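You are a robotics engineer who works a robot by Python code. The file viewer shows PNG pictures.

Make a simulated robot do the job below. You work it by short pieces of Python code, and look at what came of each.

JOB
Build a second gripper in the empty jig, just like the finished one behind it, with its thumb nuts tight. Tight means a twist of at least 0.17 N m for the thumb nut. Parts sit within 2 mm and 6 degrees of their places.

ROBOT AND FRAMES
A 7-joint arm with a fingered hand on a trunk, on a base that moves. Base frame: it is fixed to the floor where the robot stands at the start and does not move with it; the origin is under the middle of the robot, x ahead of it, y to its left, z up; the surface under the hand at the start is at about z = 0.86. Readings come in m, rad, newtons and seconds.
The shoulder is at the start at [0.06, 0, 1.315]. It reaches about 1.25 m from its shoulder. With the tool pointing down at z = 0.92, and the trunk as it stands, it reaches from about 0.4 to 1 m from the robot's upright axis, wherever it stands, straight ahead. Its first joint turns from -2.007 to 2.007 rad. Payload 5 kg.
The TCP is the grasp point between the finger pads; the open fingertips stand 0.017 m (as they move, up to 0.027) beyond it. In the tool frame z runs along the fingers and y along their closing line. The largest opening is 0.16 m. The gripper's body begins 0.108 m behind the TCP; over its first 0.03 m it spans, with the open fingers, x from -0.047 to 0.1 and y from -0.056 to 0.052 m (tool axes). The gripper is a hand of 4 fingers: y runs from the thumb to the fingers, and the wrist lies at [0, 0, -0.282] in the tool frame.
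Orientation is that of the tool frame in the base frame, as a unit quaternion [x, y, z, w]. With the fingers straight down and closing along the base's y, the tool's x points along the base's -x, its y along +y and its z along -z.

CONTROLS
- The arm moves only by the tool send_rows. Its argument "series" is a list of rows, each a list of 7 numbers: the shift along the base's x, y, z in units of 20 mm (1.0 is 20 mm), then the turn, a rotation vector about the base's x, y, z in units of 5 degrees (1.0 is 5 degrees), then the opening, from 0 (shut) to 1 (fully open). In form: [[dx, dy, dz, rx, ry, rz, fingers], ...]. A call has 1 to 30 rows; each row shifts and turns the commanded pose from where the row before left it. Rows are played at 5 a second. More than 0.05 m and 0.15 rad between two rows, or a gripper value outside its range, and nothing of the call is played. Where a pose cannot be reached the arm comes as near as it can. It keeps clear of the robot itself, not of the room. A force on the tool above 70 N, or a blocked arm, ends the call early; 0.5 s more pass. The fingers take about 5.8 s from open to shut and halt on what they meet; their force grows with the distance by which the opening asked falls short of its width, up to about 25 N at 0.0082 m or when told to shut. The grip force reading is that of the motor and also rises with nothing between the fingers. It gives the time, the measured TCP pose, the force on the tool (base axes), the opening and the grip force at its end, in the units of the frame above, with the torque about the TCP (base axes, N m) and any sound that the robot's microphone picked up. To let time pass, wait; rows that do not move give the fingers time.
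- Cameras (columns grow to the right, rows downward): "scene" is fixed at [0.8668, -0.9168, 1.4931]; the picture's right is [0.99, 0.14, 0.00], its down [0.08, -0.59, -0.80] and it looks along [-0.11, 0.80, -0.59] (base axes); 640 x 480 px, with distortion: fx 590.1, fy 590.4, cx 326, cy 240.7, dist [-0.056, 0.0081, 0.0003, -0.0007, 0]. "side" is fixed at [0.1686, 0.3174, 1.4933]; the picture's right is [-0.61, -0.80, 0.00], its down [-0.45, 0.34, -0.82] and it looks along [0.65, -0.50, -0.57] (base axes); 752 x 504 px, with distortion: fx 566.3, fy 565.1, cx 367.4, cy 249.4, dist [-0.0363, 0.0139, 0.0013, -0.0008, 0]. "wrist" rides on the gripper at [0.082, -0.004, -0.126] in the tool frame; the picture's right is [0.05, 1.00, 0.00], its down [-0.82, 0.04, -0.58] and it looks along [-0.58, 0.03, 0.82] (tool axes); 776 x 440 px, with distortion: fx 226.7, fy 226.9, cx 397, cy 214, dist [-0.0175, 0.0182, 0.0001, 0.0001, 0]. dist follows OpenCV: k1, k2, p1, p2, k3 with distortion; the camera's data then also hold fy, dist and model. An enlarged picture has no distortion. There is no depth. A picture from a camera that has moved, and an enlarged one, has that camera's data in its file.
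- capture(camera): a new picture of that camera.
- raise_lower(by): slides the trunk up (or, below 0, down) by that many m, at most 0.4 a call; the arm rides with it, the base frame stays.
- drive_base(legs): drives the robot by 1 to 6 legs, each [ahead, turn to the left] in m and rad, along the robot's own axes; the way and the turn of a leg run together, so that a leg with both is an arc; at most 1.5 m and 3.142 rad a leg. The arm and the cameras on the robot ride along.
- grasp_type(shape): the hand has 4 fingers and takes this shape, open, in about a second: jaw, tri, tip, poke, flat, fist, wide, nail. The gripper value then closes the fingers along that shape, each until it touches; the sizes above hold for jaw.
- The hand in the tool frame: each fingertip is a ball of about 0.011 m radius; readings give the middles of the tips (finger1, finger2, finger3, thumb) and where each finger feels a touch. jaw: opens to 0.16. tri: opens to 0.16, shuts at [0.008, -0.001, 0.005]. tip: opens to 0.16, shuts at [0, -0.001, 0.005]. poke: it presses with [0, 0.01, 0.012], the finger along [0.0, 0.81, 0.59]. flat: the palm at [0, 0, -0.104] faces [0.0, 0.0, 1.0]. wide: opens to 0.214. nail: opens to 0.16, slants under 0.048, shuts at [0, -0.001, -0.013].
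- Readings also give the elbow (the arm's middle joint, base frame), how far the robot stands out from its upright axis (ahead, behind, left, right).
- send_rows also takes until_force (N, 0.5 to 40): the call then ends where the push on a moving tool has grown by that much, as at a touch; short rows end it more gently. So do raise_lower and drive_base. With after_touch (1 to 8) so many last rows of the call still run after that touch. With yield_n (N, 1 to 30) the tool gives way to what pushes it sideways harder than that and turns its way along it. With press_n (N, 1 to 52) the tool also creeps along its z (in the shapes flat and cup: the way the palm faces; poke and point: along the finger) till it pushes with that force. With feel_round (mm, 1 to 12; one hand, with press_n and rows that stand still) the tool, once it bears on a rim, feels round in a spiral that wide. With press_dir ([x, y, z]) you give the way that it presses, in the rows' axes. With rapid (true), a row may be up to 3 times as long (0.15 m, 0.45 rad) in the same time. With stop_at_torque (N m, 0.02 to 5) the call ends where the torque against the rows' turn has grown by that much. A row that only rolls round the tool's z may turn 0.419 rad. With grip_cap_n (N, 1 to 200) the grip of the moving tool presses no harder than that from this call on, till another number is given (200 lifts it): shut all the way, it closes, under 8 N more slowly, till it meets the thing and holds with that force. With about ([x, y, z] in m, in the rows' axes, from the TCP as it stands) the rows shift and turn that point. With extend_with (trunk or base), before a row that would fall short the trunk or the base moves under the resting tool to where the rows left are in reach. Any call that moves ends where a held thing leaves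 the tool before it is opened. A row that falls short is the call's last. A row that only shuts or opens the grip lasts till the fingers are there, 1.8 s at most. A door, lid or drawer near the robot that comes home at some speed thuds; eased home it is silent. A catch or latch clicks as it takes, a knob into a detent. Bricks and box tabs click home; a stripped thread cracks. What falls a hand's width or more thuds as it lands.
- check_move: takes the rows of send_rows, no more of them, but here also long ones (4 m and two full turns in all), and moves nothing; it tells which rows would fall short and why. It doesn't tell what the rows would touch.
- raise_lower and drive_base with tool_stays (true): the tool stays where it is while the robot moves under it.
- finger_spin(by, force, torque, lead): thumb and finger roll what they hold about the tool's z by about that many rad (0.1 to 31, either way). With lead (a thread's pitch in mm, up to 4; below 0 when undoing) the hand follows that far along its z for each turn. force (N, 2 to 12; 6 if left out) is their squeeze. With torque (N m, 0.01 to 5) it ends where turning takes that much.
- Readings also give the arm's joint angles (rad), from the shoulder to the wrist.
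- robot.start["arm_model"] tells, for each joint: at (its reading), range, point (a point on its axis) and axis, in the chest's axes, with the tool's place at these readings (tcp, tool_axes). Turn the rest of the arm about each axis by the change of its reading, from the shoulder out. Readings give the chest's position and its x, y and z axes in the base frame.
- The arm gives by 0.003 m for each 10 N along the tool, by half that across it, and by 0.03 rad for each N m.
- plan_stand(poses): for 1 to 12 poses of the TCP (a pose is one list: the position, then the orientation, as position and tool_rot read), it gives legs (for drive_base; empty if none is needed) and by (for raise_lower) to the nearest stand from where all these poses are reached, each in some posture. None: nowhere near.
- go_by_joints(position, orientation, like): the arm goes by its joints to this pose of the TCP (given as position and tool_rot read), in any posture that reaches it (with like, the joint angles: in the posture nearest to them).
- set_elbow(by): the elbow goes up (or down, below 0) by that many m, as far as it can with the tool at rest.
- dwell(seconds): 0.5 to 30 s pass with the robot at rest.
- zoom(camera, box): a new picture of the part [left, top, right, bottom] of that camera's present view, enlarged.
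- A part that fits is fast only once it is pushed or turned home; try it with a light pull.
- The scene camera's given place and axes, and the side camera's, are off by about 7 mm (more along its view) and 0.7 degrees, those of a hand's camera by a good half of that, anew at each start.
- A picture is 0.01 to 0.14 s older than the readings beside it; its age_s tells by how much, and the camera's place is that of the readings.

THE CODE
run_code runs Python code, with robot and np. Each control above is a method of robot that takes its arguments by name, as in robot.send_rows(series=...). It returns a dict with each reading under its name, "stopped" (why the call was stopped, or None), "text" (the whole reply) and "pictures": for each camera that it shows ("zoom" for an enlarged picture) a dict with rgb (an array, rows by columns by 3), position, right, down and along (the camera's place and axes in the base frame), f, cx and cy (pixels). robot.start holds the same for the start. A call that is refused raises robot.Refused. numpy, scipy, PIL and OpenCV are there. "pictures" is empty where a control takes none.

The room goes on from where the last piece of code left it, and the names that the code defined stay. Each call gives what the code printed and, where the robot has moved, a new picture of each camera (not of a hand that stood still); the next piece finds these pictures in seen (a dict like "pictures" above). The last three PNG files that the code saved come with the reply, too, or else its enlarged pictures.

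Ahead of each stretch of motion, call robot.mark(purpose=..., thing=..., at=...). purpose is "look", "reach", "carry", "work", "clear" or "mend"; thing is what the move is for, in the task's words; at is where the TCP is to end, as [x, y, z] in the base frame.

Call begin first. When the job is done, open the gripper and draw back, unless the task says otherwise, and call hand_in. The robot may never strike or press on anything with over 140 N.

Request:
begin()

```text
The code runs in /workdir/runs/start0.
time: 0.0
position: [0.7108, -0.1316, 1.1414]
tool_rot: [0.0, 1.0, 0.0, 0.0]
wrist_force: [-0.4, 0.3, -1.0]
wrist_torque: [0.0, -0.02, -0.03]
opening: 0.1602
finger_force: 0.1
shape: jaw
fingertips: [[0.0299, 0.0896, 0.007], [0.0004, 0.0894, 0.0068], [-0.0294, 0.0901, 0.0069], [0.0, -0.0919, 0.0034]]
joint angles: [0.51, 0.602, 0.414, 1.778, -0.312, 0.827, -1.517]
elbow: [0.3426, -0.1396, 1.7071]
trunk travel left (down, up): [-0.67, 0.32]
robot x, y, heading: [0.0021, 0.0011, 0.001]
stands out: [0.767, 0.31, 0.35, 0.35]
chest position: [0.0005, -0.0001, 1.3151]
chest axes: [[1.0, 0.0, -0.0001], [0.0, 1.0, 0.0], [0.0001, 0.0, 1.0]]
at 0 s; pictures: scene, wrist, side
```

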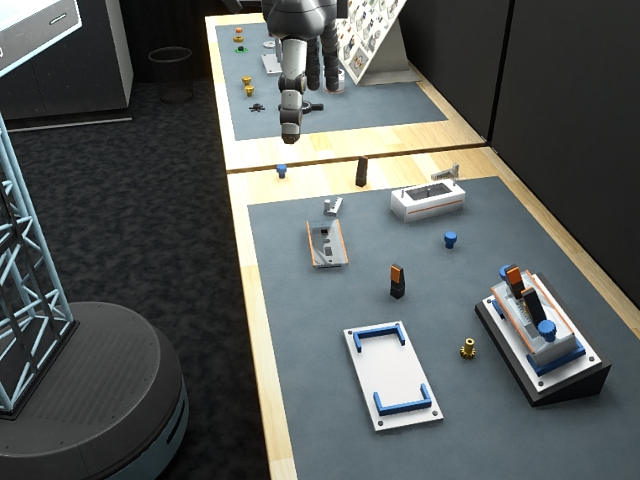

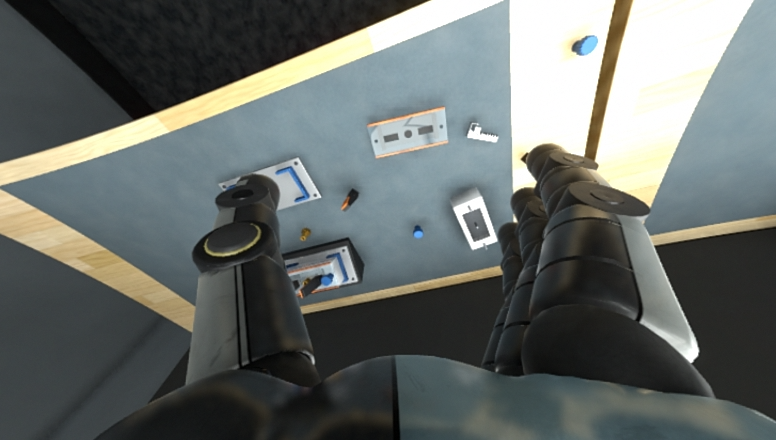

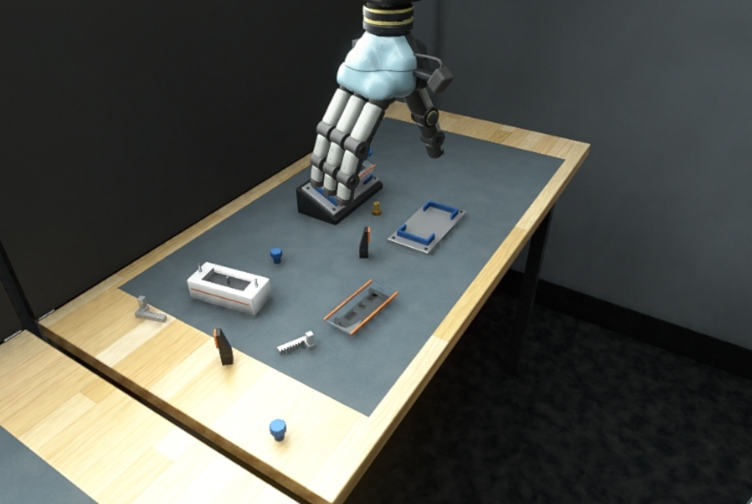

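```python
import numpy as np, cv2, os, json
from PIL import Image
print(robot.start.keys())
print(robot.start['arm_model'])
for k,v in robot.start['pictures'].items():
    print(k,{a:b for a,b in v.items() if a!='rgb'})
def Z(cam,box,name=None):
    r=robot.zoom(camera=cam,box=box)
    p=r['pictures']['zoom']
    if name: Image.fromarray(p['rgb']).save(name+'.png')
    return p
zs={}
zs['fin']=Z('scene',[470,250,620,410],'fin')
print({a:b for a,b in zs['fin'].items() if a!='rgb'},zs['fin']['rgb'].shape)
zs['fin2']=Z('scene',[485,255,590,375],'fin2')
zs['finw']=Z('wrist',[270,225,380,310],'finw')
```

```text
dict_keys(['stopped', 'text', 'time', 'position', 'tool_rot', 'wrist_force', 'wrist_torque', 'opening', 'finger_force', 'shape', 'fingertips', 'joint angles', 'elbow', 'trunk travel left (down, up)', 'robot x, y, heading', 'stands out', 'chest position', 'chest axes', 'pictures', 'arm_model'])
{'at': [0.50981, 0.60127, 0.41382, 1.77867, -0.31329, 0.82694, -1.51756], 'range': [[-1.95477, 1.95477], [-0.31416, 2.70526], [-2.56563, 2.56563], [0.03491, 2.56563], [-2.86234, 2.86234], [-2.00713, 2.00713], [-3.00197, 3.00197]], 'point': [[0.0599, 0.0, -0.0999], [0.0599, 0.0, 0.0001], [0.1338, -0.0413, 0.1236], [0.3433, -0.1386, 0.3894], [0.4801, -0.1445, 0.3198], [0.7104, -0.1321, 0.1077], [0.7104, -0.132, 0.0377]], 'axis': [[0.0001, 0.0, -1.0], [0.4881, 0.8728, 0.0], [0.4937, -0.2761, 0.8246], [0.1575, 0.961, 0.2275], [0.7349, 0.0398, -0.677], [-0.0534, 0.9986, 0.0007], [0.0002, 0.0007, -1.0]], 'slides': [False, False, False, False, False, False, False], 'tcp': [0.7105, -0.1319, -0.1741], 'tool_axes': [[-1.0, -0.0002, -0.0002], [-0.0002, 1.0, 0.0007], [0.0002, 0.0007, -1.0]]}
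scene {'position': array([ 0.8668, -0.9168,  1.4931]), 'right': array([0.9903, 0.1392, 0.    ]), 'down': array([ 0.0826, -0.5878, -0.8048]), 'along': array([-0.112 ,  0.7969, -0.5936]), 'f': 590.1, 'cx': 326.0, 'cy': 240.7, 'fy': 590.4, 'dist': array([-0.056 ,  0.0081,  0.0003, -0.0007,  0.    ]), 'model': 'radial', 'age_s': 0.123}
wrist {'position': array([ 0.6292, -0.1359,  1.2659]), 'right': array([-5.230e-02,  9.987e-01,  8.000e-04]), 'down': array([0.8154, 0.0423, 0.5773]), 'along': array([ 0.5765,  0.0309, -0.8164]), 'f': 226.7, 'cx': 397.0, 'cy': 214.0, 'fy': 226.9, 'dist': array([-0.0175,  0.0182,  0.0001,  0.0001,  0.    ]), 'model': 'radial', 'age_s': 0.111}
side {'position': array([0.1686, 0.3174, 1.4933]), 'right': array([-0.6063, -0.7953,  0.    ]), 'down': array([-0.4512,  0.344 , -0.8235]), 'along': array([ 0.6549, -0.4992, -0.5674]), 'f': 566.3, 'cx': 367.4, 'cy': 249.4, 'fy': 565.1, 'dist': array([-0.0363,  0.0139,  0.0013, -0.0008,  0.    ]), 'model': 'radial', 'age_s': 0.123}
{'position': array([ 0.8668, -0.9168,  1.4931]), 'right': array([0.9903, 0.1392, 0.    ]), 'down': array([ 0.0826, -0.5878, -0.8048]), 'along': array([-0.112 ,  0.7969, -0.5936]), 'f': 1737.2, 'cx': -334.3, 'cy': -27.6, 'age_s': 0.123} (480, 640, 3)
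at 0 s; pictures: fin.png, fin2.png, finw.png
```

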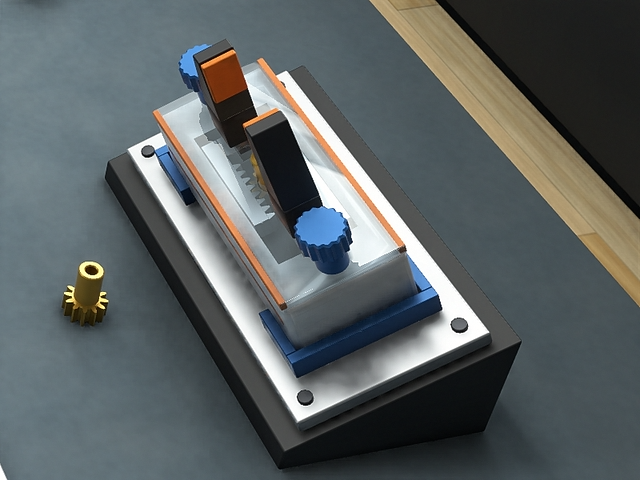

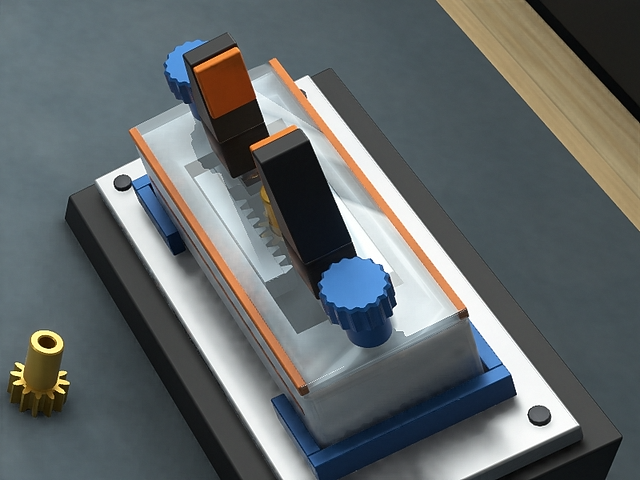

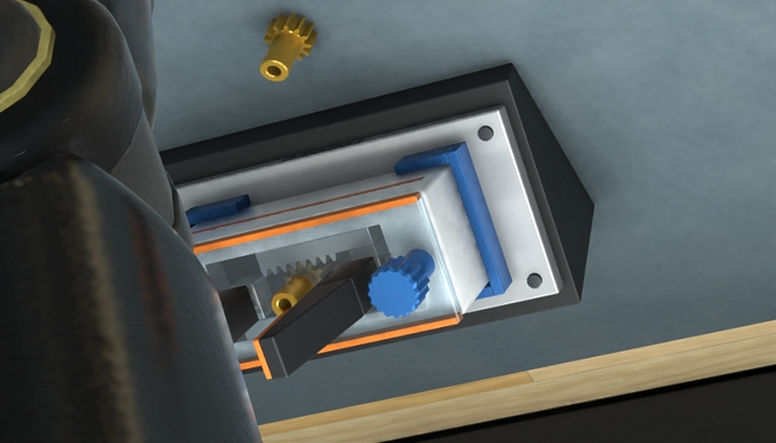

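```python
zs['h_sc']=Z('scene',[380,150,480,225],'a')
zs['h_si']=Z('side',[178,250,282,320],'b')
zs['h_w']=Z('wrist',[420,180,540,255],'c')
```

```text
at 0 s; pictures: a.png, b.png, c.png
```

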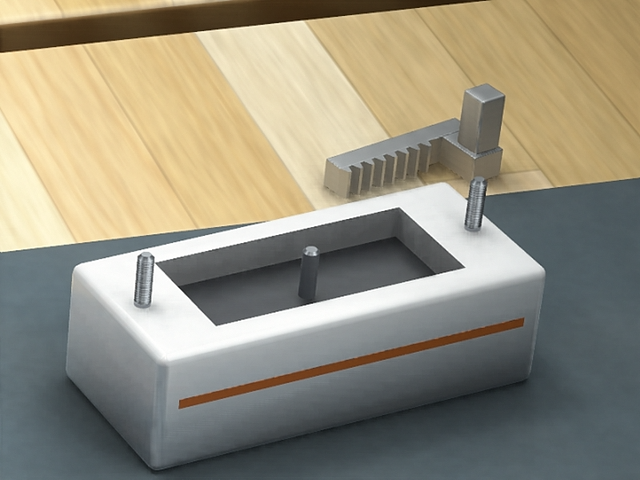

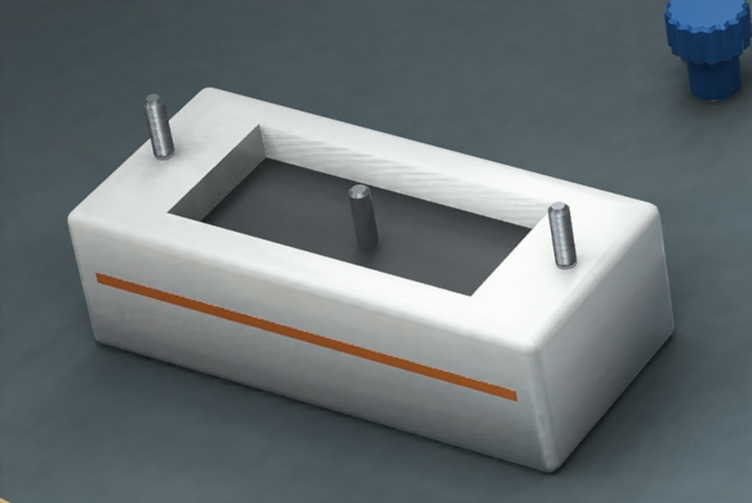

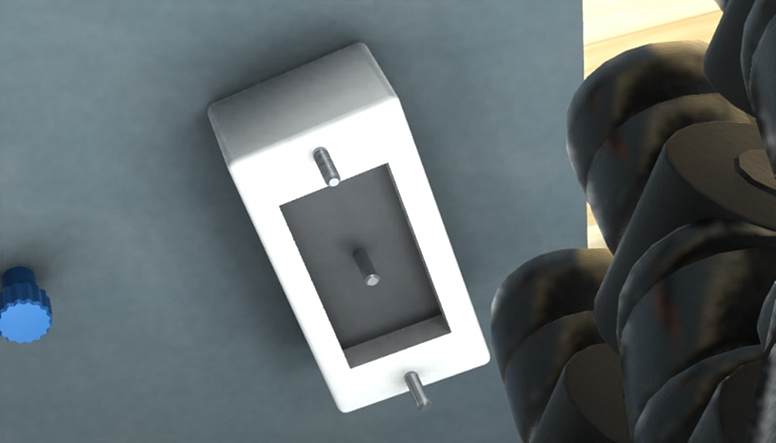

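```python
zs['c_sc']=Z('scene',[275,190,385,272],'a')
zs['c_si']=Z('side',[270,272,405,362],'b')
zs['c_w']=Z('wrist',[360,90,510,175],'c')
```

```text
at 0 s; pictures: a.png, b.png, c.png
```

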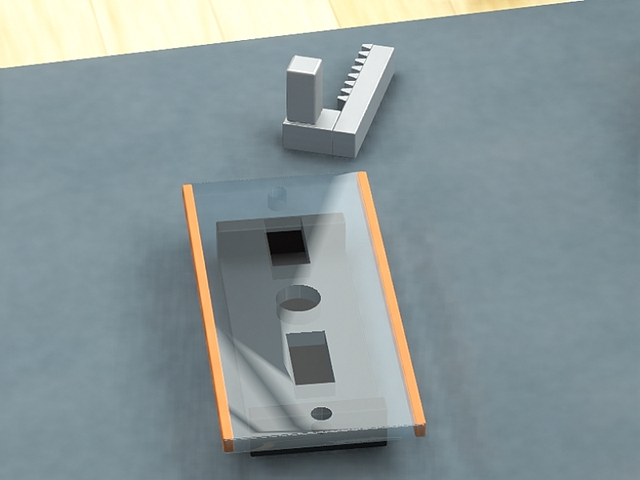

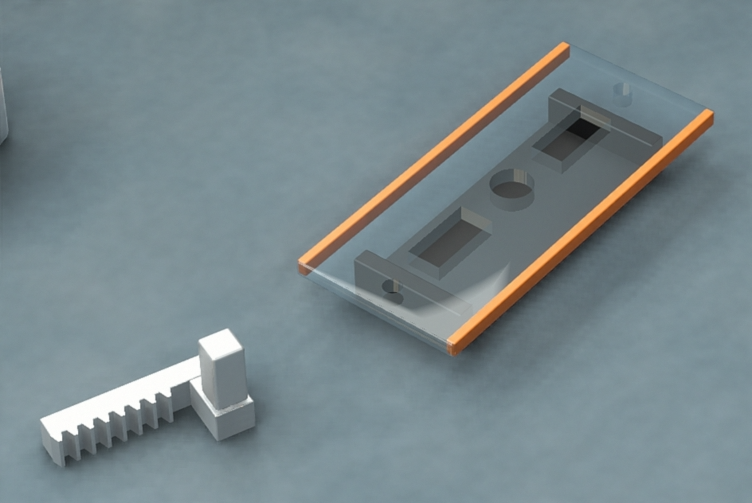

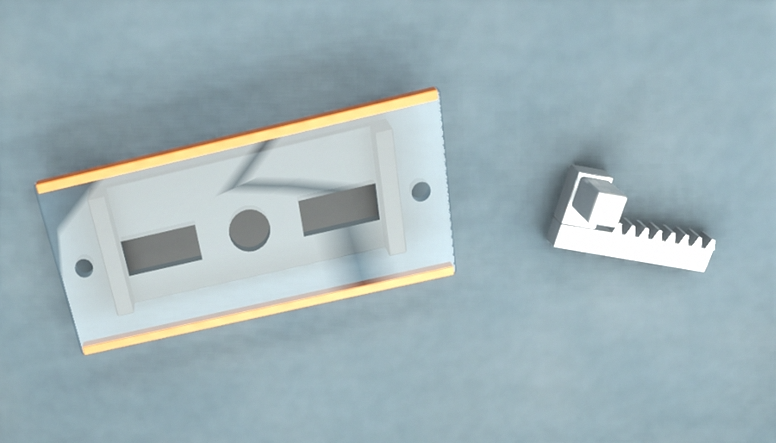

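```python
zs['f1_si']=Z('side',[125,285,245,375],'a')
zs['j_si']=Z('side',[345,185,475,270],'b')
zs['j_sc']=Z('scene',[325,310,495,438],'c')
```

```text
at 0 s; pictures: a.png, b.png, c.png
```

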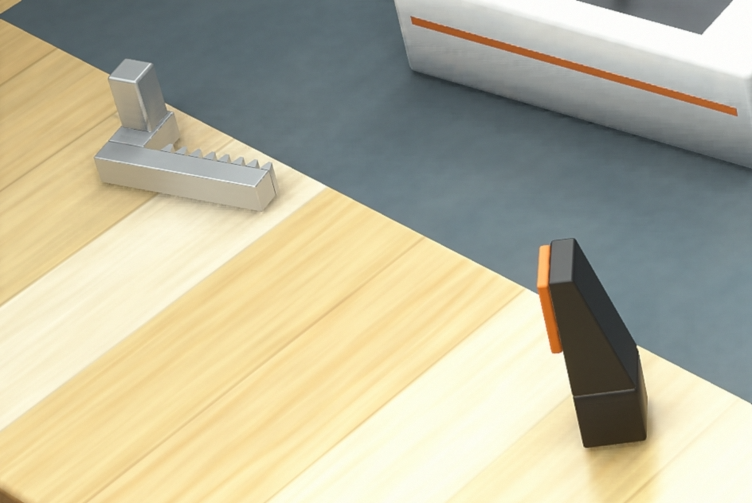

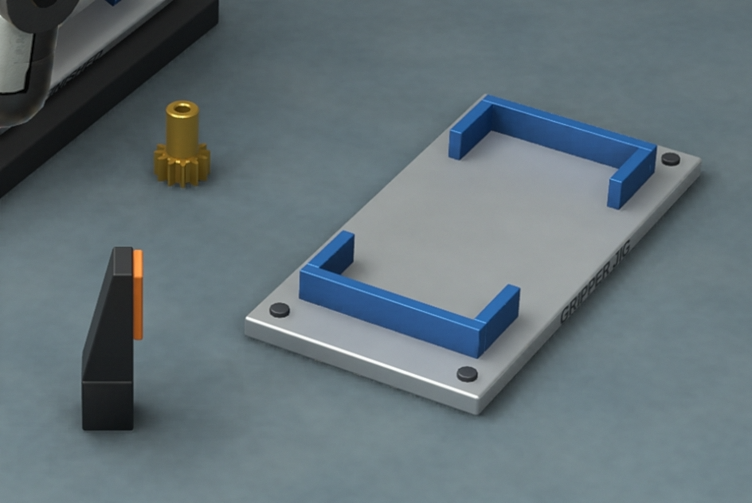

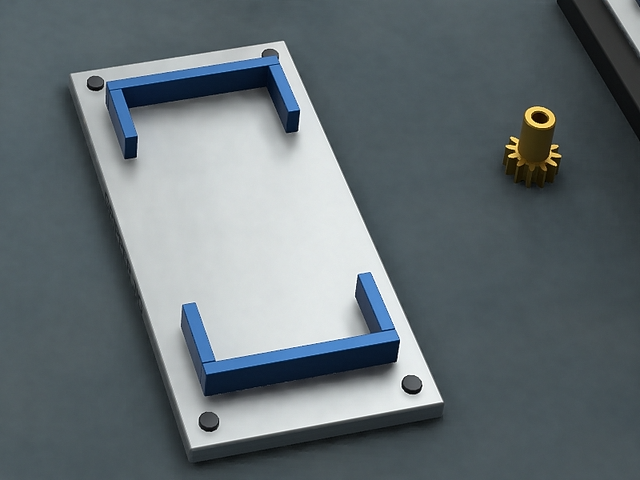

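```python
zs['f1_sc']=Z('scene',[270,135,380,215],'a')
zs['f2_sc']=Z('scene',[370,225,476,305],'b')
zs['f2_w']=Z('wrist',[255,150,385,250],'c')
```

```text
at 0 s; pictures: a.png, b.png, c.png
```

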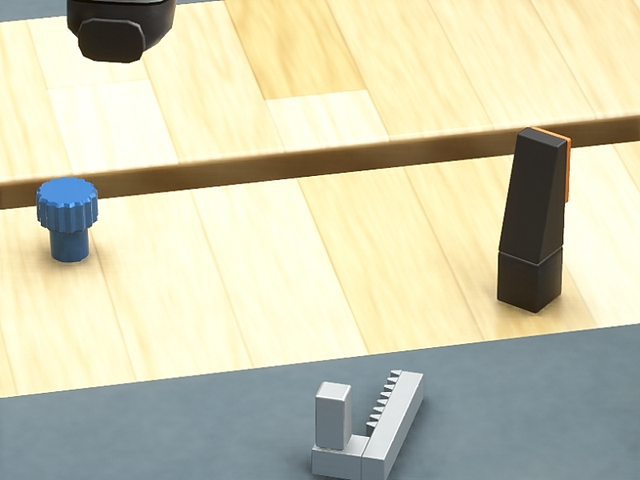

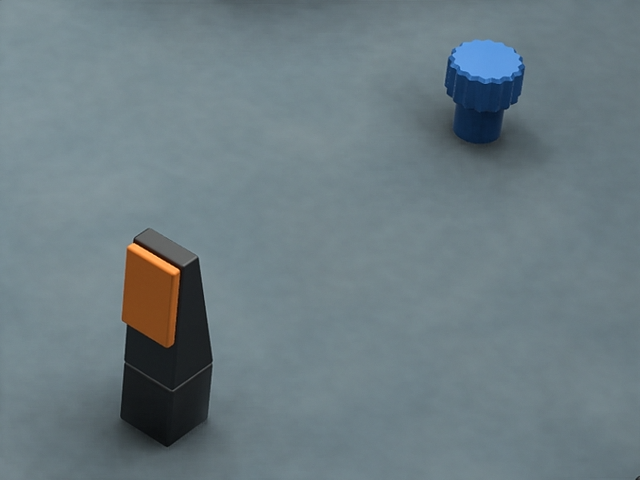

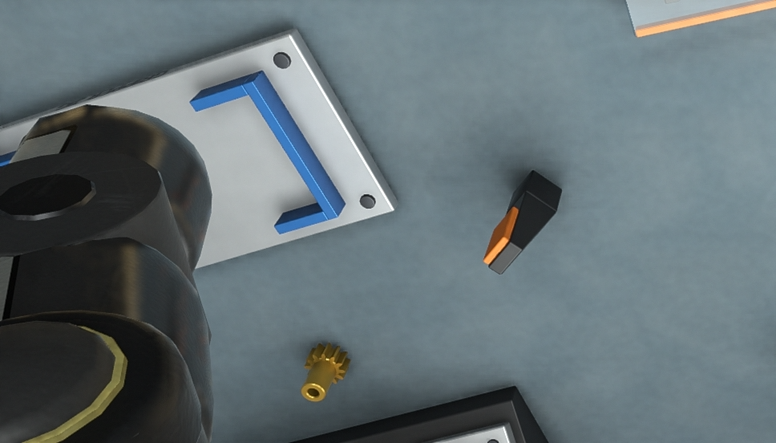

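```python
from scipy.spatial.transform import Rotation as R
from scipy.optimize import least_squares
np.set_printoptions(precision=4,suppress=True,linewidth=160)
camof={'fin':'scene','fin2':'scene','finw':'wrist','h_sc':'scene','h_si':'side','h_w':'wrist','c_sc':'scene','c_si':'side','c_w':'wrist','f1_si':'side','j_si':'side','j_sc':'scene','f1_sc':'scene','f2_sc':'scene','f2_w':'wrist'}
for k,c in camof.items(): zs[k]['cam']=c
def Z(key,cam,box,name=None):
    r=robot.zoom(camera=cam,box=[int(round(b)) for b in box])
    p=r['pictures']['zoom']; p['cam']=cam; zs[key]=p
    if name: Image.fromarray(p['rgb']).save(name+'.png')
    return p
corr={'scene':np.zeros(6),'side':np.zeros(6),'wrist':np.zeros(6)}
def campose(p,cr=None):
    c=(cr or corr)[p['cam']]
    M=np.array([p['right'],p['down'],p['along']]).T
    U,_,Vt=np.linalg.svd(M); M=U@Vt
    return np.array(p['position'])+M@c[:3], M@R.from_rotvec(c[3:]).as_matrix()
def proj(p,X,cr=None):
    o,M=campose(p,cr); q=(np.atleast_2d(X)-o)@M
    x=q[:,0]/q[:,2]; y=q[:,1]/q[:,2]
    if 'dist' in p:
        k1,k2,p1,p2,k3=p['dist']; r2=x*x+y*y; s=1+k1*r2+k2*r2*r2
        x,y=x*s+2*p1*x*y+p2*(r2+2*x*x), y*s+p1*(r2+2*y*y)+2*p2*x*y
    uv=np.c_[p['f']*x+p['cx'],p.get('fy',p['f'])*y+p['cy']]
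    return uv if np.ndim(X)>1 else uv[0]
def ray(p,u,v,cr=None):
    o,M=campose(p,cr); d=M@np.array([(u-p['cx'])/p['f'],(v-p['cy'])/p.get('fy',p['f']),1]); return o,d/np.linalg.norm(d)
def onz(p,u,v,z):
    if isinstance(p,str): p=zs[p]
    o,d=ray(p,u,v); return o+d*(z-o[2])/d[2]
def tri(obs,cr=None):
    A=np.zeros((3,3)); b=np.zeros(3); rs=[]
    for k,(u,v) in obs.items():
        o,d=ray(zs[k],u,v,cr); P=np.eye(3)-np.outer(d,d); A+=P; b+=P@o; rs.append((o,P))
    X=np.linalg.solve(A,b); return X,[np.linalg.norm(P@(X-o))*1000 for o,P in rs]
OBS={
'studA':{'h_sc':(146,256),'h_si':(559,206),'h_w':(334,182)},
'studB':{'h_sc':(479,180),'h_si':(153,97),'h_w':(424,405)},
'pin':{'h_sc':(311,250),'h_si':(359,189),'h_w':(373,280)},
'pk_np':{'h_sc':(155,261),'h_si':(471,296),'h_w':(388,163)},
'pk_fp':{'h_sc':(399,207),'h_si':(167,213),'h_w':(451,332)},
'pk_fm':{'h_sc':(466,268),'h_si':(260,124),'h_w':(350,368)},
'pk_nm':{'h_sc':(217,325),'h_si':(532,229),'h_w':(279,205)},
'cv_h1':{'c_sc':(321,413),'c_si':(623,89),'c_w':(84,268)},
'cv_h2':{'c_sc':(276,193),'c_si':(392,286),'c_w':(421,191)},
'cv_c':{'c_sc':(298,298),'c_si':(511,183),'c_w':(249,230)},
'r1_top':{'c_sc':(304,64),'c_si':(221,343),'c_w':(608,210)},
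'jb_np':{'j_sc':(95,81),'j_si':(467,372),'f2_w':(282,61)},
'jb_fp':{'j_sc':(270,53),'j_si':(280,308),'f2_w':(367,202)},
'jb_nm':{'j_sc':(209,420),'j_si':(671,158)},
'pinion':{'j_sc':(540,117),'j_si':(182,107),'f2_w':(313,393),'finw':(274,70),'fin2':(46,342)},
'r2_top':{'h_sc':(484,92),'f1_si':(131,69)},
'f1_top':{'f1_sc':(541,137),'f1_si':(563,261)},
'f2_top':{'f2_sc':(166,247),'j_si':(123,261),'f2_w':(504,259)},
}
for k,o in OBS.items():
    X,e=tri(o); print(k,X,np.round(e,1))
```

```text
studA [0.8701 0.0165 0.9221] [ 9.3  2.3 10.2]
studB [0.9674 0.0736 0.921 ] [ 9.4  3.1 11.2]
pin [0.9185 0.0451 0.9104] [ 9.4  2.6 10.7]
pk_np [0.8727 0.0399 0.9057] [10.   2.  10.4]
pk_fp [0.9456 0.0828 0.9045] [ 9.7  2.5 10.7]
pk_fm [0.9648 0.0502 0.9046] [ 9.4  2.8 10.7]
pk_nm [0.8934 0.0122 0.9011] [ 9.6  0.5 10.1]
cv_h1 [ 0.7592 -0.1629  0.8876] [8.8 1.4 8.7]
cv_h2 [ 0.7302 -0.0561  0.8865] [9.5 0.7 9.3]
cv_c [ 0.7448 -0.1095  0.8872] [9.2 0.9 9.2]
r1_top [0.7306 0.0009 0.8968] [10.2  0.8  9.7]
jb_np [ 0.8096 -0.311   0.8791] [7.2 2.7 8.4]
jb_fp [ 0.877  -0.2867  0.8787] [7.4 2.9 9.1]
jb_nm [ 0.8694 -0.4637  0.8823] [2. 2.]
pinion [ 0.979  -0.3245  0.8948] [6.8 5.4 8.2 9.  6.4]
r2_top [0.9803 0.1773 0.8972] [4.7 4.7]
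f1_top [0.7912 0.1219 0.9282] [5.4 5.4]
f2_top [ 0.8707 -0.2149  0.929 ] [7.6 2.5 9.1]
at 0 s; pictures: none, as the robot has not moved
```

```python
full={k:dict(v,cam=k) for k,v in robot.start['pictures'].items()}
SZ={'scene':(640,480),'side':(752,504),'wrist':(776,440)}
def cur(cam):
    p=robot.capture(camera=cam)['pictures'][cam]; p['cam']=cam; return p
def ZA(key,cam,X,zoom=6,name=None,P=None):
    P=P or (full[cam] if cam!='wrist' else cur(cam))
    u,v=proj(P,np.array(X,float)); W,H=SZ[cam]; w,h=W/zoom/2,H/zoom/2
    u=min(max(u,w),W-w); v=min(max(v,h),H-h)
    return Z(key,cam,[u-w,v-h,u+w,v+h],name)
def ZP(key,cam,u,v,zoom=6,name=None):
    W,H=SZ[cam]; w,h=W/zoom/2,H/zoom/2
    u=min(max(u,w),W-w); v=min(max(v,h),H-h)
    return Z(key,cam,[u-w,v-h,u+w,v+h],name)
ZP('n1_sc','scene',265,190,6,'a'); ZP('n1_si','side',322,430,5,'b'); ZP('n1_w','wrist',550,35,6,'c');
```

```text
at 0 s; pictures: a.png, b.png, c.png
```

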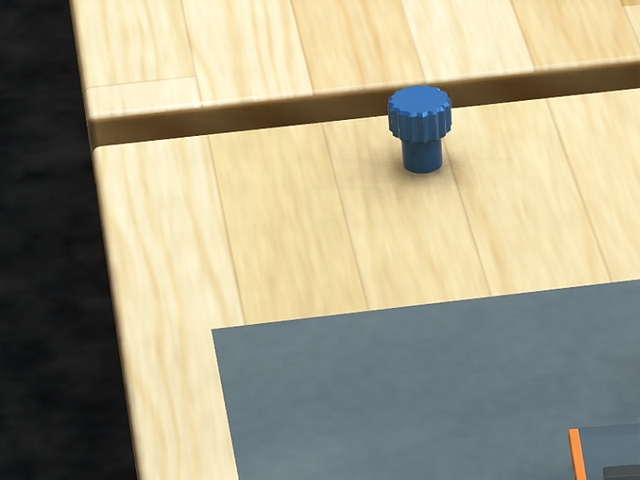

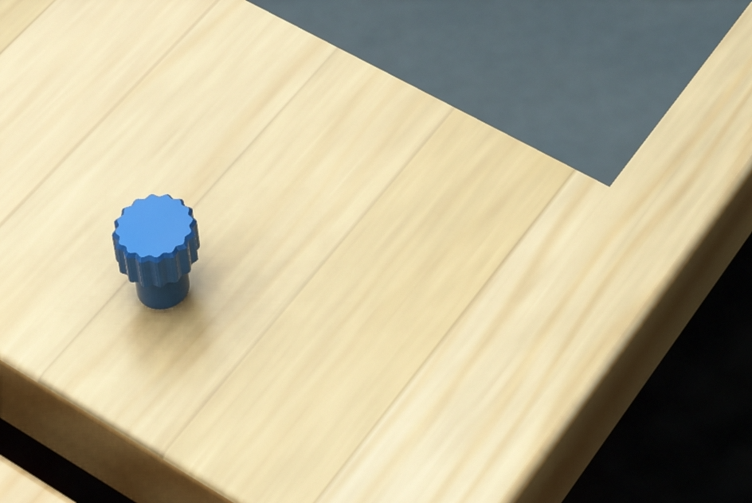

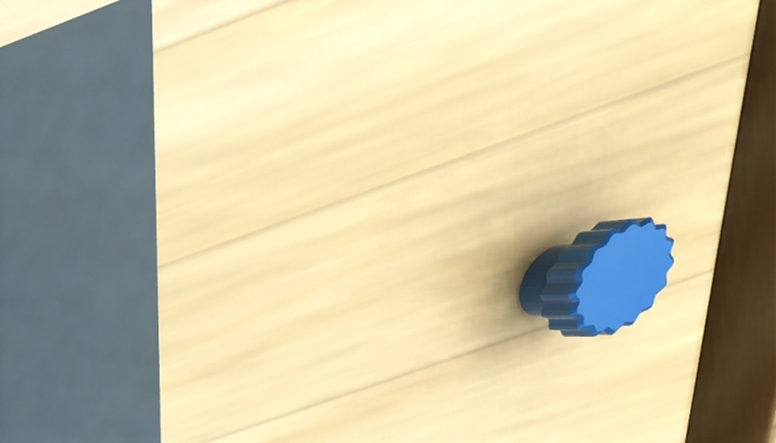

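```python
ZP('n2_si','side',300,232,6,'a'); ZP('m_si','side',560,160,6,'b'); ZP('m_w','wrist',40,185,6,'c');
```

```text
at 0 s; pictures: a.png, b.png, c.png
```

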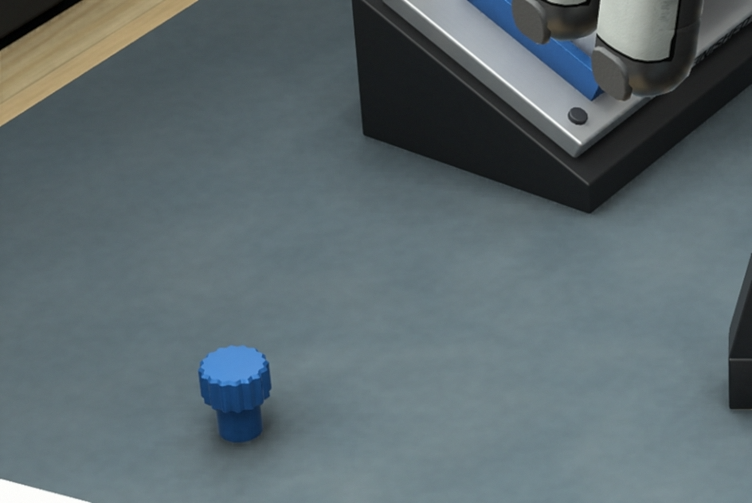

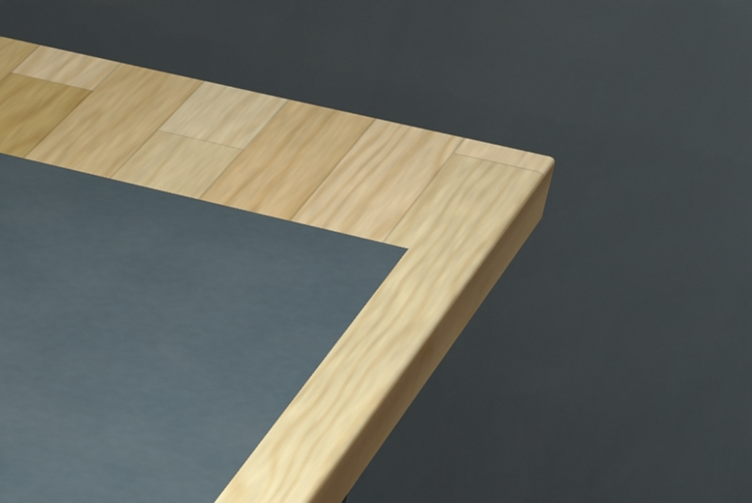

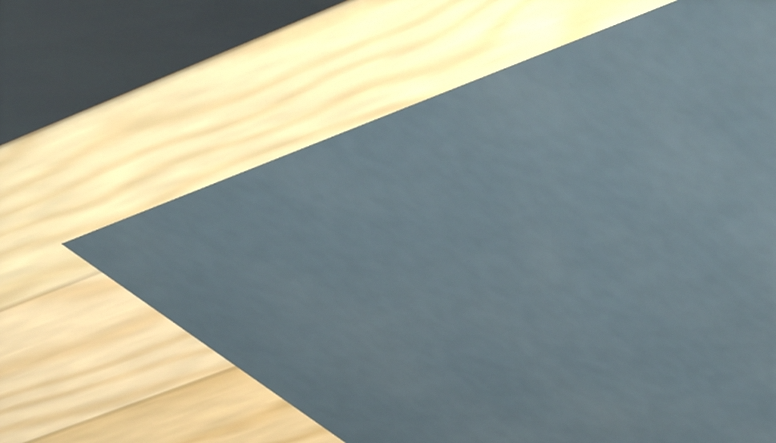

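```python
ZP('t_si','side',375,140,3,'a'); ZP('t_sc','scene',305,85,4,'b'); ZP('t_si2','side',338,185,6,'c');
```

```text
at 0 s; pictures: a.png, b.png, c.png
```

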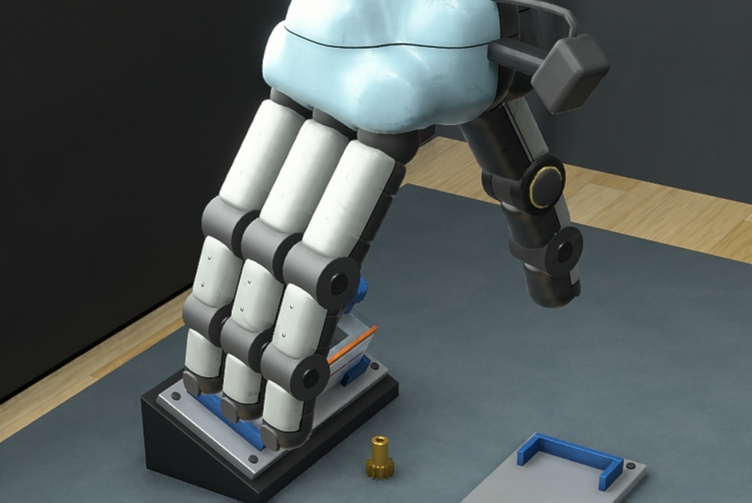

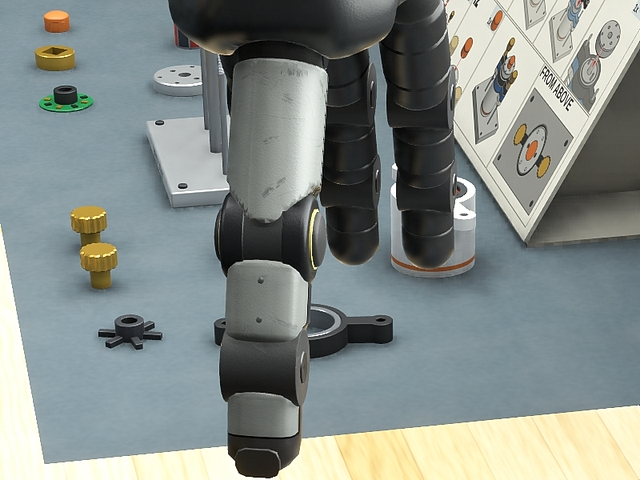

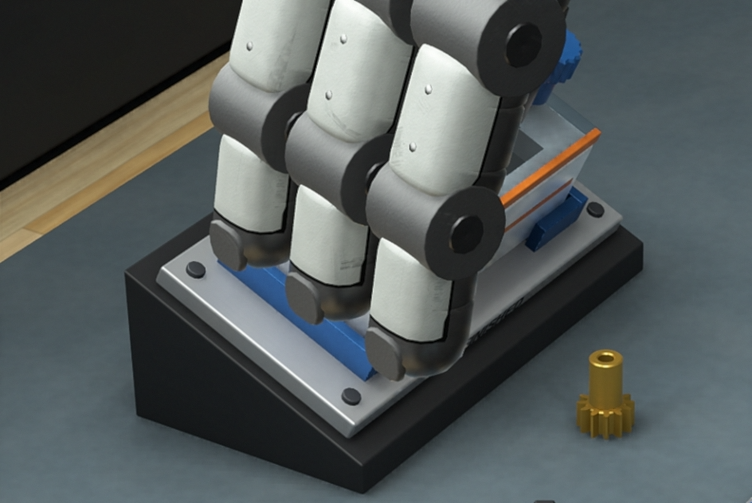

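```python
ZP('m2_si','side',140,295,6,'a'); ZP('m2_sc','scene',470,175,6,'b'); ZP('n2_w','wrist',390,240,6,'c');
```

```text
at 0 s; pictures: a.png, b.png, c.png
```

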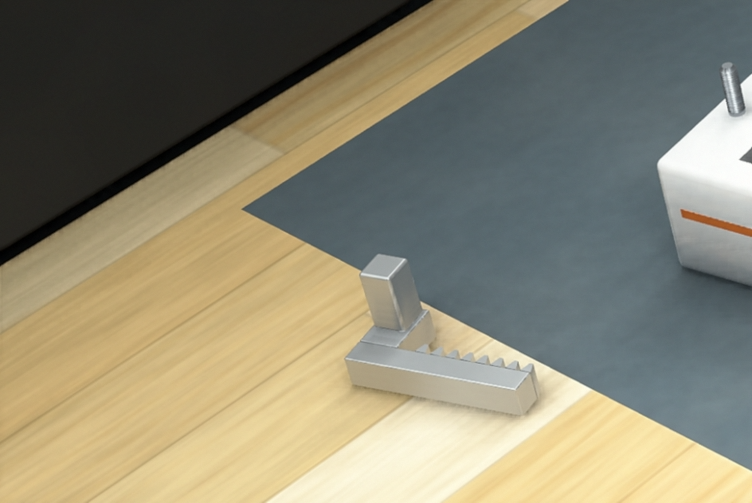

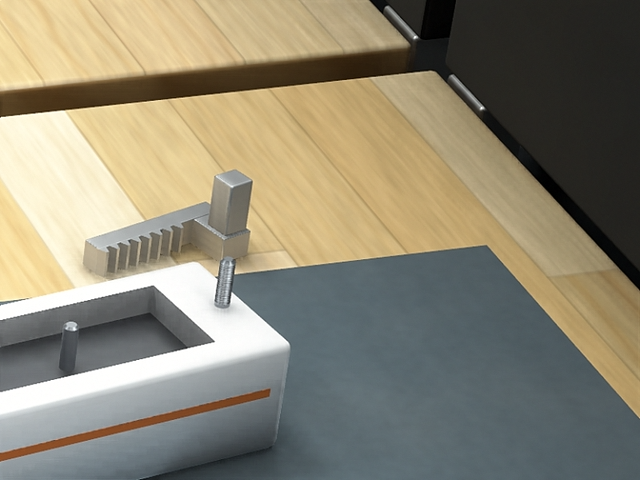

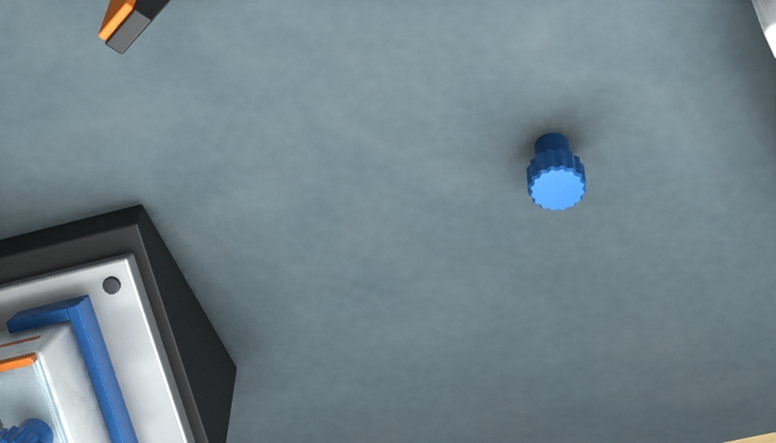

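```python
del OBS['pk_nm']['h_si']
OBS.update({
'mat_np':{'n1_sc':(212,329),'n1_si':(610,186)},
'mat_nm':{'m_si':(409,248),'m_w':(62,243)},
'mat_fp':{'m2_si':(242,209),'m2_sc':(487,245)},
'n1':{'n1_sc':(419.5,100.5),'n1_si':(154,225.5),'n1_w':(626,279.5)},
'n2':{'f2_sc':(486,59),'n2_si':(234.5,364),'n2_w':(557,189.5)},
'fb_np':{'fin2':(122,182),'finw':(486,134),'n2_w':(111.5,286),'n2_si':(577,114),'t_si2':(351,395)},
'fb_fp':{'finw':(534,281),'t_si2':(195,268)},
'fb_nm':{'fin':(305,396),'t_si2':(595,208)},
})
LEVEL=[['mat_np','mat_nm','mat_fp'],['n1','n2'],['jb_np','jb_fp','jb_nm'],['r1_top','r2_top'],['f1_top','f2_top'],['pk_np','pk_fp','pk_fm','pk_nm'],['studA','studB']]
EXTRA=[]
PTS={}
def BA(verbose=True):
    names=list(OBS); X0=np.array([PTS[n] if n in PTS else tri(OBS[n])[0] for n in names])
    cams=['scene','side','wrist']
    def unpack(x):
        return {c:x[6*i:6*i+6] for i,c in enumerate(cams)},dict(zip(names,x[18:].reshape(-1,3)))
    def res(x):
        cr,P=unpack(x); r=[]
        for n in names:
            for k,uv in OBS[n].items(): r+=list((proj(zs[k],P[n],cr)-uv)/zs[k].get('sig',1.0))
        for c in cams:
            s=0.55 if c=='wrist' else 1
            r+=list(cr[c][:3]/(np.array([.005,.005,.008])*s))+list(cr[c][3:]/(np.radians(.5)*s))
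        for L in LEVEL:
            z=np.array([P[n][2] for n in L]); r+=list((z-z.mean())/0.0003)
        for f in EXTRA: r+=list(np.atleast_1d(f(P,cr)))
        return np.array(r)
    s=least_squares(res,np.r_[corr['scene'],corr['side'],corr['wrist'],X0.ravel()],x_scale=0.001,loss='soft_l1',f_scale=3)
    cr,P=unpack(s.x); corr.update({c:v.copy() for c,v in cr.items()}); PTS.update(P)
    cov=np.linalg.inv(s.jac.T@s.jac); sd=np.sqrt(np.diag(cov))
    for i,c in enumerate(cams): print(c,np.round(cr[c][:3]*1000,1),np.round(np.degrees(cr[c][3:]),2),'sd',np.round(sd[6*i:6*i+3]*1000,1),np.round(np.degrees(sd[6*i+3:6*i+6]),2))
    if verbose:
        for i,n in enumerate(names): print(n,P[n],'sd',np.round(sd[18+3*i:21+3*i]*1000,1),{k:round(float(np.linalg.norm(proj(zs[k],P[n])-uv)),1) for k,uv in OBS[n].items()})
BA()
```

```text
scene [-0.9  4.1  1.4] [-0.08 -0.81 -0.04] sd [3.5 3.5 5.9] [0.08 0.16 0.12]
side [ 1.5 -1.   1.4] [-0.58  0.08  0.15] sd [3.2 2.9 5.5] [0.08 0.16 0.12]
wrist [ 1.1  0.7 -1.5] [-0.14  0.1   0.23] sd [2.4 2.2 3.2] [0.12 0.12 0.15]
studA [0.8618 0.0168 0.9199] sd [3.2 2.9 3.7] {'h_sc': 0.6, 'h_si': 0.3, 'h_w': 0.9}
studB [0.9577 0.0732 0.92  ] sd [3.7 3.2 3.7] {'h_sc': 0.0, 'h_si': 1.1, 'h_w': 1.8}
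pin [0.9097 0.0451 0.9088] sd [3.5 3.  3.8] {'h_sc': 0.5, 'h_si': 0.4, 'h_w': 0.6}
pk_np [0.8644 0.0402 0.9035] sd [3.3 2.9 3.8] {'h_sc': 1.3, 'h_si': 0.7, 'h_w': 0.5}
pk_fp [0.9361 0.0825 0.9033] sd [3.6 3.2 3.8] {'h_sc': 0.3, 'h_si': 0.5, 'h_w': 0.5}
pk_fm [0.9553 0.0501 0.9033] sd [3.7 3.1 3.8] {'h_sc': 0.5, 'h_si': 0.7, 'h_w': 0.4}
pk_nm [0.8836 0.0082 0.9033] sd [3.3 2.9 3.8] {'h_sc': 0.7, 'h_w': 0.9}
cv_h1 [ 0.7529 -0.1623  0.8822] sd [2.8 2.5 3.9] {'c_sc': 0.3, 'c_si': 0.5, 'c_w': 0.2}
cv_h2 [ 0.7234 -0.055   0.8819] sd [2.8 2.6 3.9] {'c_sc': 0.9, 'c_si': 1.1, 'c_w': 0.3}
cv_c [ 0.7382 -0.1087  0.8821] sd [2.8 2.5 3.9] {'c_sc': 0.2, 'c_si': 1.0, 'c_w': 0.8}
r1_top [0.7234 0.002  0.893 ] sd [2.9 2.7 3.8] {'c_sc': 0.1, 'c_si': 0.3, 'c_w': 0.3}
jb_np [ 0.8039 -0.311   0.8731] sd [2.9 2.7 3.9] {'j_sc': 0.2, 'j_si': 0.3, 'f2_w': 0.4}
jb_fp [ 0.8709 -0.2862  0.8732] sd [3.2 2.7 3.9] {'j_sc': 0.7, 'j_si': 0.4, 'f2_w': 0.2}
jb_nm [ 0.8601 -0.4622  0.8729] sd [3.2 3.3 3.9] {'j_sc': 0.5, 'j_si': 0.8}
pinion [ 0.9723 -0.3238  0.8912] sd [3.6 2.9 3.9] {'j_sc': 0.3, 'j_si': 0.8, 'f2_w': 0.8, 'finw': 0.9, 'fin2': 0.9}
r2_top [0.965  0.177  0.8931] sd [3.9 3.6 3.9] {'h_sc': 0.3, 'f1_si': 0.3}
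f1_top [0.7776 0.1219 0.9245] sd [3.1 3.2 3.7] {'f1_sc': 0.2, 'f1_si': 0.1}
f2_top [ 0.8641 -0.2141  0.9246] sd [3.1 2.6 3.7] {'f2_sc': 0.5, 'j_si': 0.6, 'f2_w': 0.8}
mat_np [0.5632 0.0116 0.8633] sd [2.8 2.7 4. ] {'n1_sc': 0.4, 'n1_si': 0.2}
mat_nm [ 0.889  -0.8654  0.8633] sd [3.8 6.  4. ] {'m_si': 0.2, 'm_w': 0.1}
mat_fp [1.0569 0.1948 0.8632] sd [4.4 3.8 4. ] {'m2_si': 0.2, 'm2_sc': 0.2}
n1 [0.6094 0.125  0.8888] sd [2.9 3.1 3.9] {'n1_sc': 0.8, 'n1_si': 0.3, 'n1_w': 0.6}
n2 [ 0.9507 -0.0701  0.889 ] sd [3.6 2.8 3.9] {'f2_sc': 0.5, 'n2_si': 0.6, 'n2_w': 0.6}
fb_np [ 1.0041 -0.2369  0.8925] sd [3.8 2.8 3.9] {'fin2': 1.2, 'finw': 0.3, 'n2_w': 0.6, 'n2_si': 0.6, 't_si2': 0.1}
fb_fp [ 1.0658 -0.215   0.9226] sd [4.4 2.9 3.9] {'finw': 0.1, 't_si2': 0.1}
fb_nm [ 1.0602 -0.3877  0.8926] sd [4.1 3.3 3.9] {'fin': 0.0, 't_si2': 0.0}
at 0 s; pictures: none, as the robot has not moved
```

```python
ZT=PTS['mat_np'][2]
def show(key,box,scale,name,pts=None,lines=None,grid=True):
    p=zs[key] if isinstance(key,str) else key
    l,t,r,b=box; im=cv2.resize(np.ascontiguousarray(p['rgb'][t:b,l:r]),None,fx=scale,fy=scale,interpolation=cv2.INTER_CUBIC)
    T=lambda uv:(int(round(((uv[0]-l+.5)*scale-.5)*16)),int(round(((uv[1]-t+.5)*scale-.5)*16)))
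    if grid:
        for x in range((l//20+1)*20,r,20):
            X=int((x-l+.5)*scale); cv2.line(im,(X,0),(X,8),(255,255,0),1); cv2.putText(im,str(x),(X-12,20),0,.38,(255,255,0),1)
        for y in range((t//20+1)*20,b,20):
            Y=int((y-t+.5)*scale); cv2.line(im,(0,Y),(8,Y),(255,255,0),1); cv2.putText(im,str(y),(10,Y+4),0,.38,(255,255,0),1)
    for L in (lines or []):
        col=(255,0,0)
        if isinstance(L,tuple): L,col=L
        uv=proj(p,np.array(L))
        for a,c in zip(uv[:-1],uv[1:]): cv2.line(im,T(a),T(c),col,1,cv2.LINE_AA,4)
    for X in (pts or []): cv2.circle(im,T(proj(p,np.array(X))),40,(0,255,0),1,cv2.LINE_AA,4)
    if name: Image.fromarray(im).save(name+'.png')
    return im
ZA('r1_w','wrist',PTS['r1_top']+[0,0.01,-.02],12,'a'); ZA('r1_si','side',PTS['r1_top']+[0.005,0.02,-.02],12,'b'); ZA('r1_sc','scene',PTS['r1_top']+[0.005,0.02,-.02],12,'c');
```

```text
at 0 s; pictures: a.png, b.png, c.png
```

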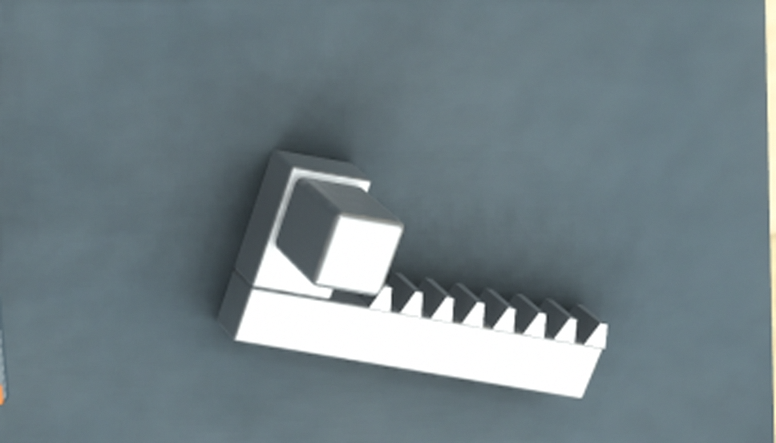

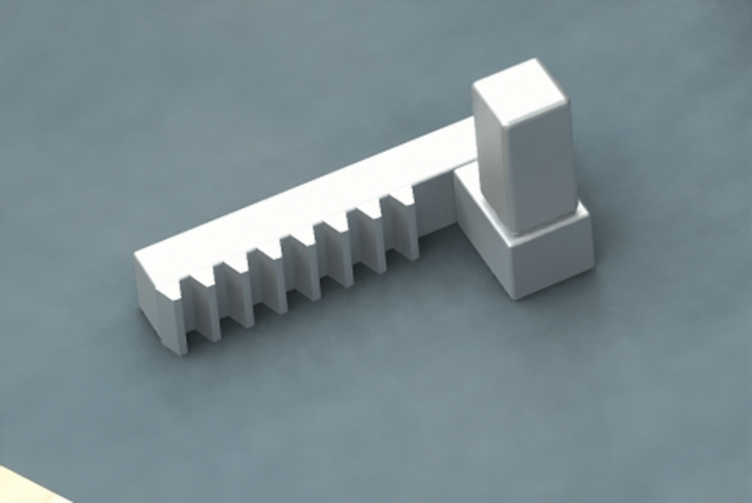

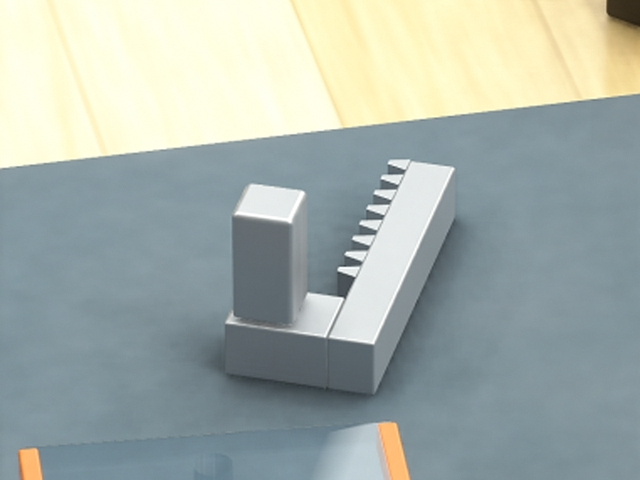

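```python
rk={
'back_end':{'r1_w':(582,398),'r1_si':(135,254),'r1_sc':(456,167)},
'back_head':{'r1_w':(235,339),'r1_sc':(375,345)},
'root_end':{'r1_w':(601,349),'r1_si':(154,285),'r1_sc':(411,161)},
'root_head':{'r1_w':(253,288),'r1_sc':(329,338)},
'head_out':{'r1_w':(293,168),'r1_si':(590,214),'r1_sc':(225,322)},
'head_in':{'r1_w':(371,182),'r1_si':(509,246)},
'post':{'r1_w':(360,254),'r1_si':(520.5,91),'r1_sc':(270,202)},
'tooth1':{'r1_w':(388,287),'r1_si':(409,203),'r1_sc':(338,269)},
'tooth8':{'r1_w':(604,324),'r1_si':(176,298),'r1_sc':(388,162)},
'head_out_b':{'r1_si':(595,266),'r1_sc':(226,374),'r1_w':(276,151)},
}
Q={k:tri(o) for k,o in rk.items()}
a=Q['back_end'][0]-Q['back_head'][0]; a[2]=0; a/=np.linalg.norm(a); b=np.array([-a[1],a[0],0])
print('yaw',np.degrees(np.arctan2(a[1],a[0])))
for k,(X,e) in Q.items():
    d=X-Q['post'][0]; print(k,np.round([d@a*1000,d@b*1000,(X[2]-ZT)*1000],2),np.round(e,2))
for uv in [(341,214),(404,224),(378,295),(315,283)]:
    d=onz('r1_w',*uv,Q['post'][0][2])-Q['post'][0]; print(np.round([d@a*1000,d@b*1000],2))
ZA('p_w','wrist',PTS['pinion']+[0,0,-.015],12,'a'); ZA('p_si','side',PTS['pinion']+[0,0,-.015],16,'b'); ZA('p_sc','scene',PTS['pinion']+[0,0,-.015],14,'c');
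```

```text
yaw 83.68058963331838
back_end [ 47.44 -18.46   9.48] [0.07 0.26 0.24]
back_head [ -5.79 -18.46   9.41] [0.07 0.07]
root_end [ 47.39 -11.29   9.71] [0.27 0.33 0.19]
root_head [ -5.74 -11.05   9.51] [0.01 0.01]
head_out [-5.8   5.75  9.68] [0.17 0.12 0.12]
head_in [5.69 5.48 9.45] [0.03 0.03]
post [ 0.    0.   29.41] [0.12 0.01 0.11]
tooth1 [13.33 -7.75  9.82] [0.12 0.18 0.13]
tooth8 [46.08 -7.74  9.83] [0.12 0.17 0.16]
head_out_b [-5.84  5.71  0.07] [0.11 0.09 0.17]
[-4.5   4.66]
[4.33 4.77]
[ 4.32 -4.7 ]
[-4.74 -4.53]
at 0 s; pictures: a.png, b.png, c.png
```

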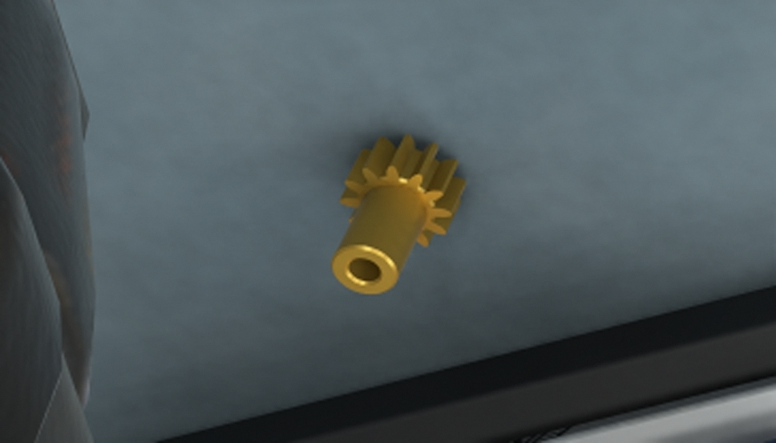

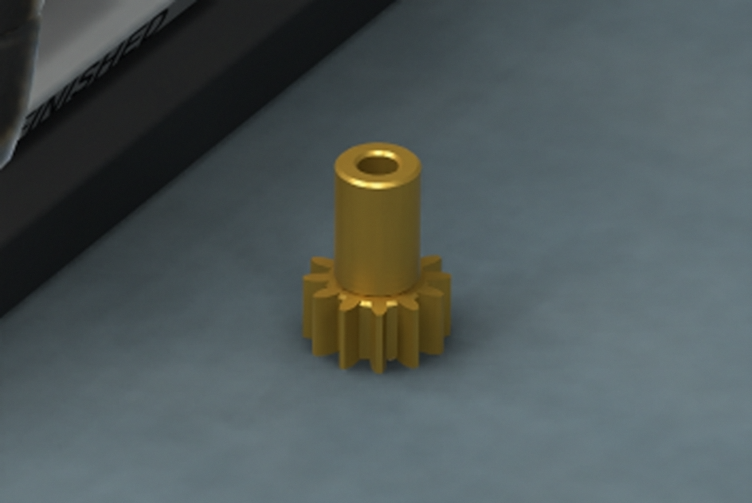

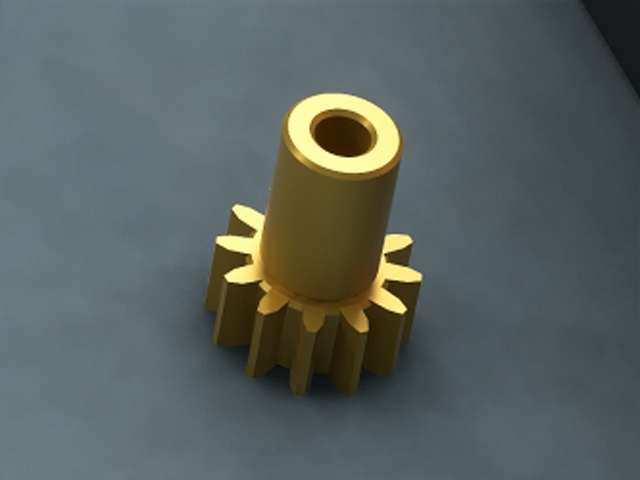

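```python
ZP('F_w','wrist',310,280,12,'a'); ZP('F_sc1','scene',518,290,9,'b'); ZP('F_sc2','scene',540,325,8,'c');
```

```text
at 0 s; pictures: a.png, b.png, c.png
```

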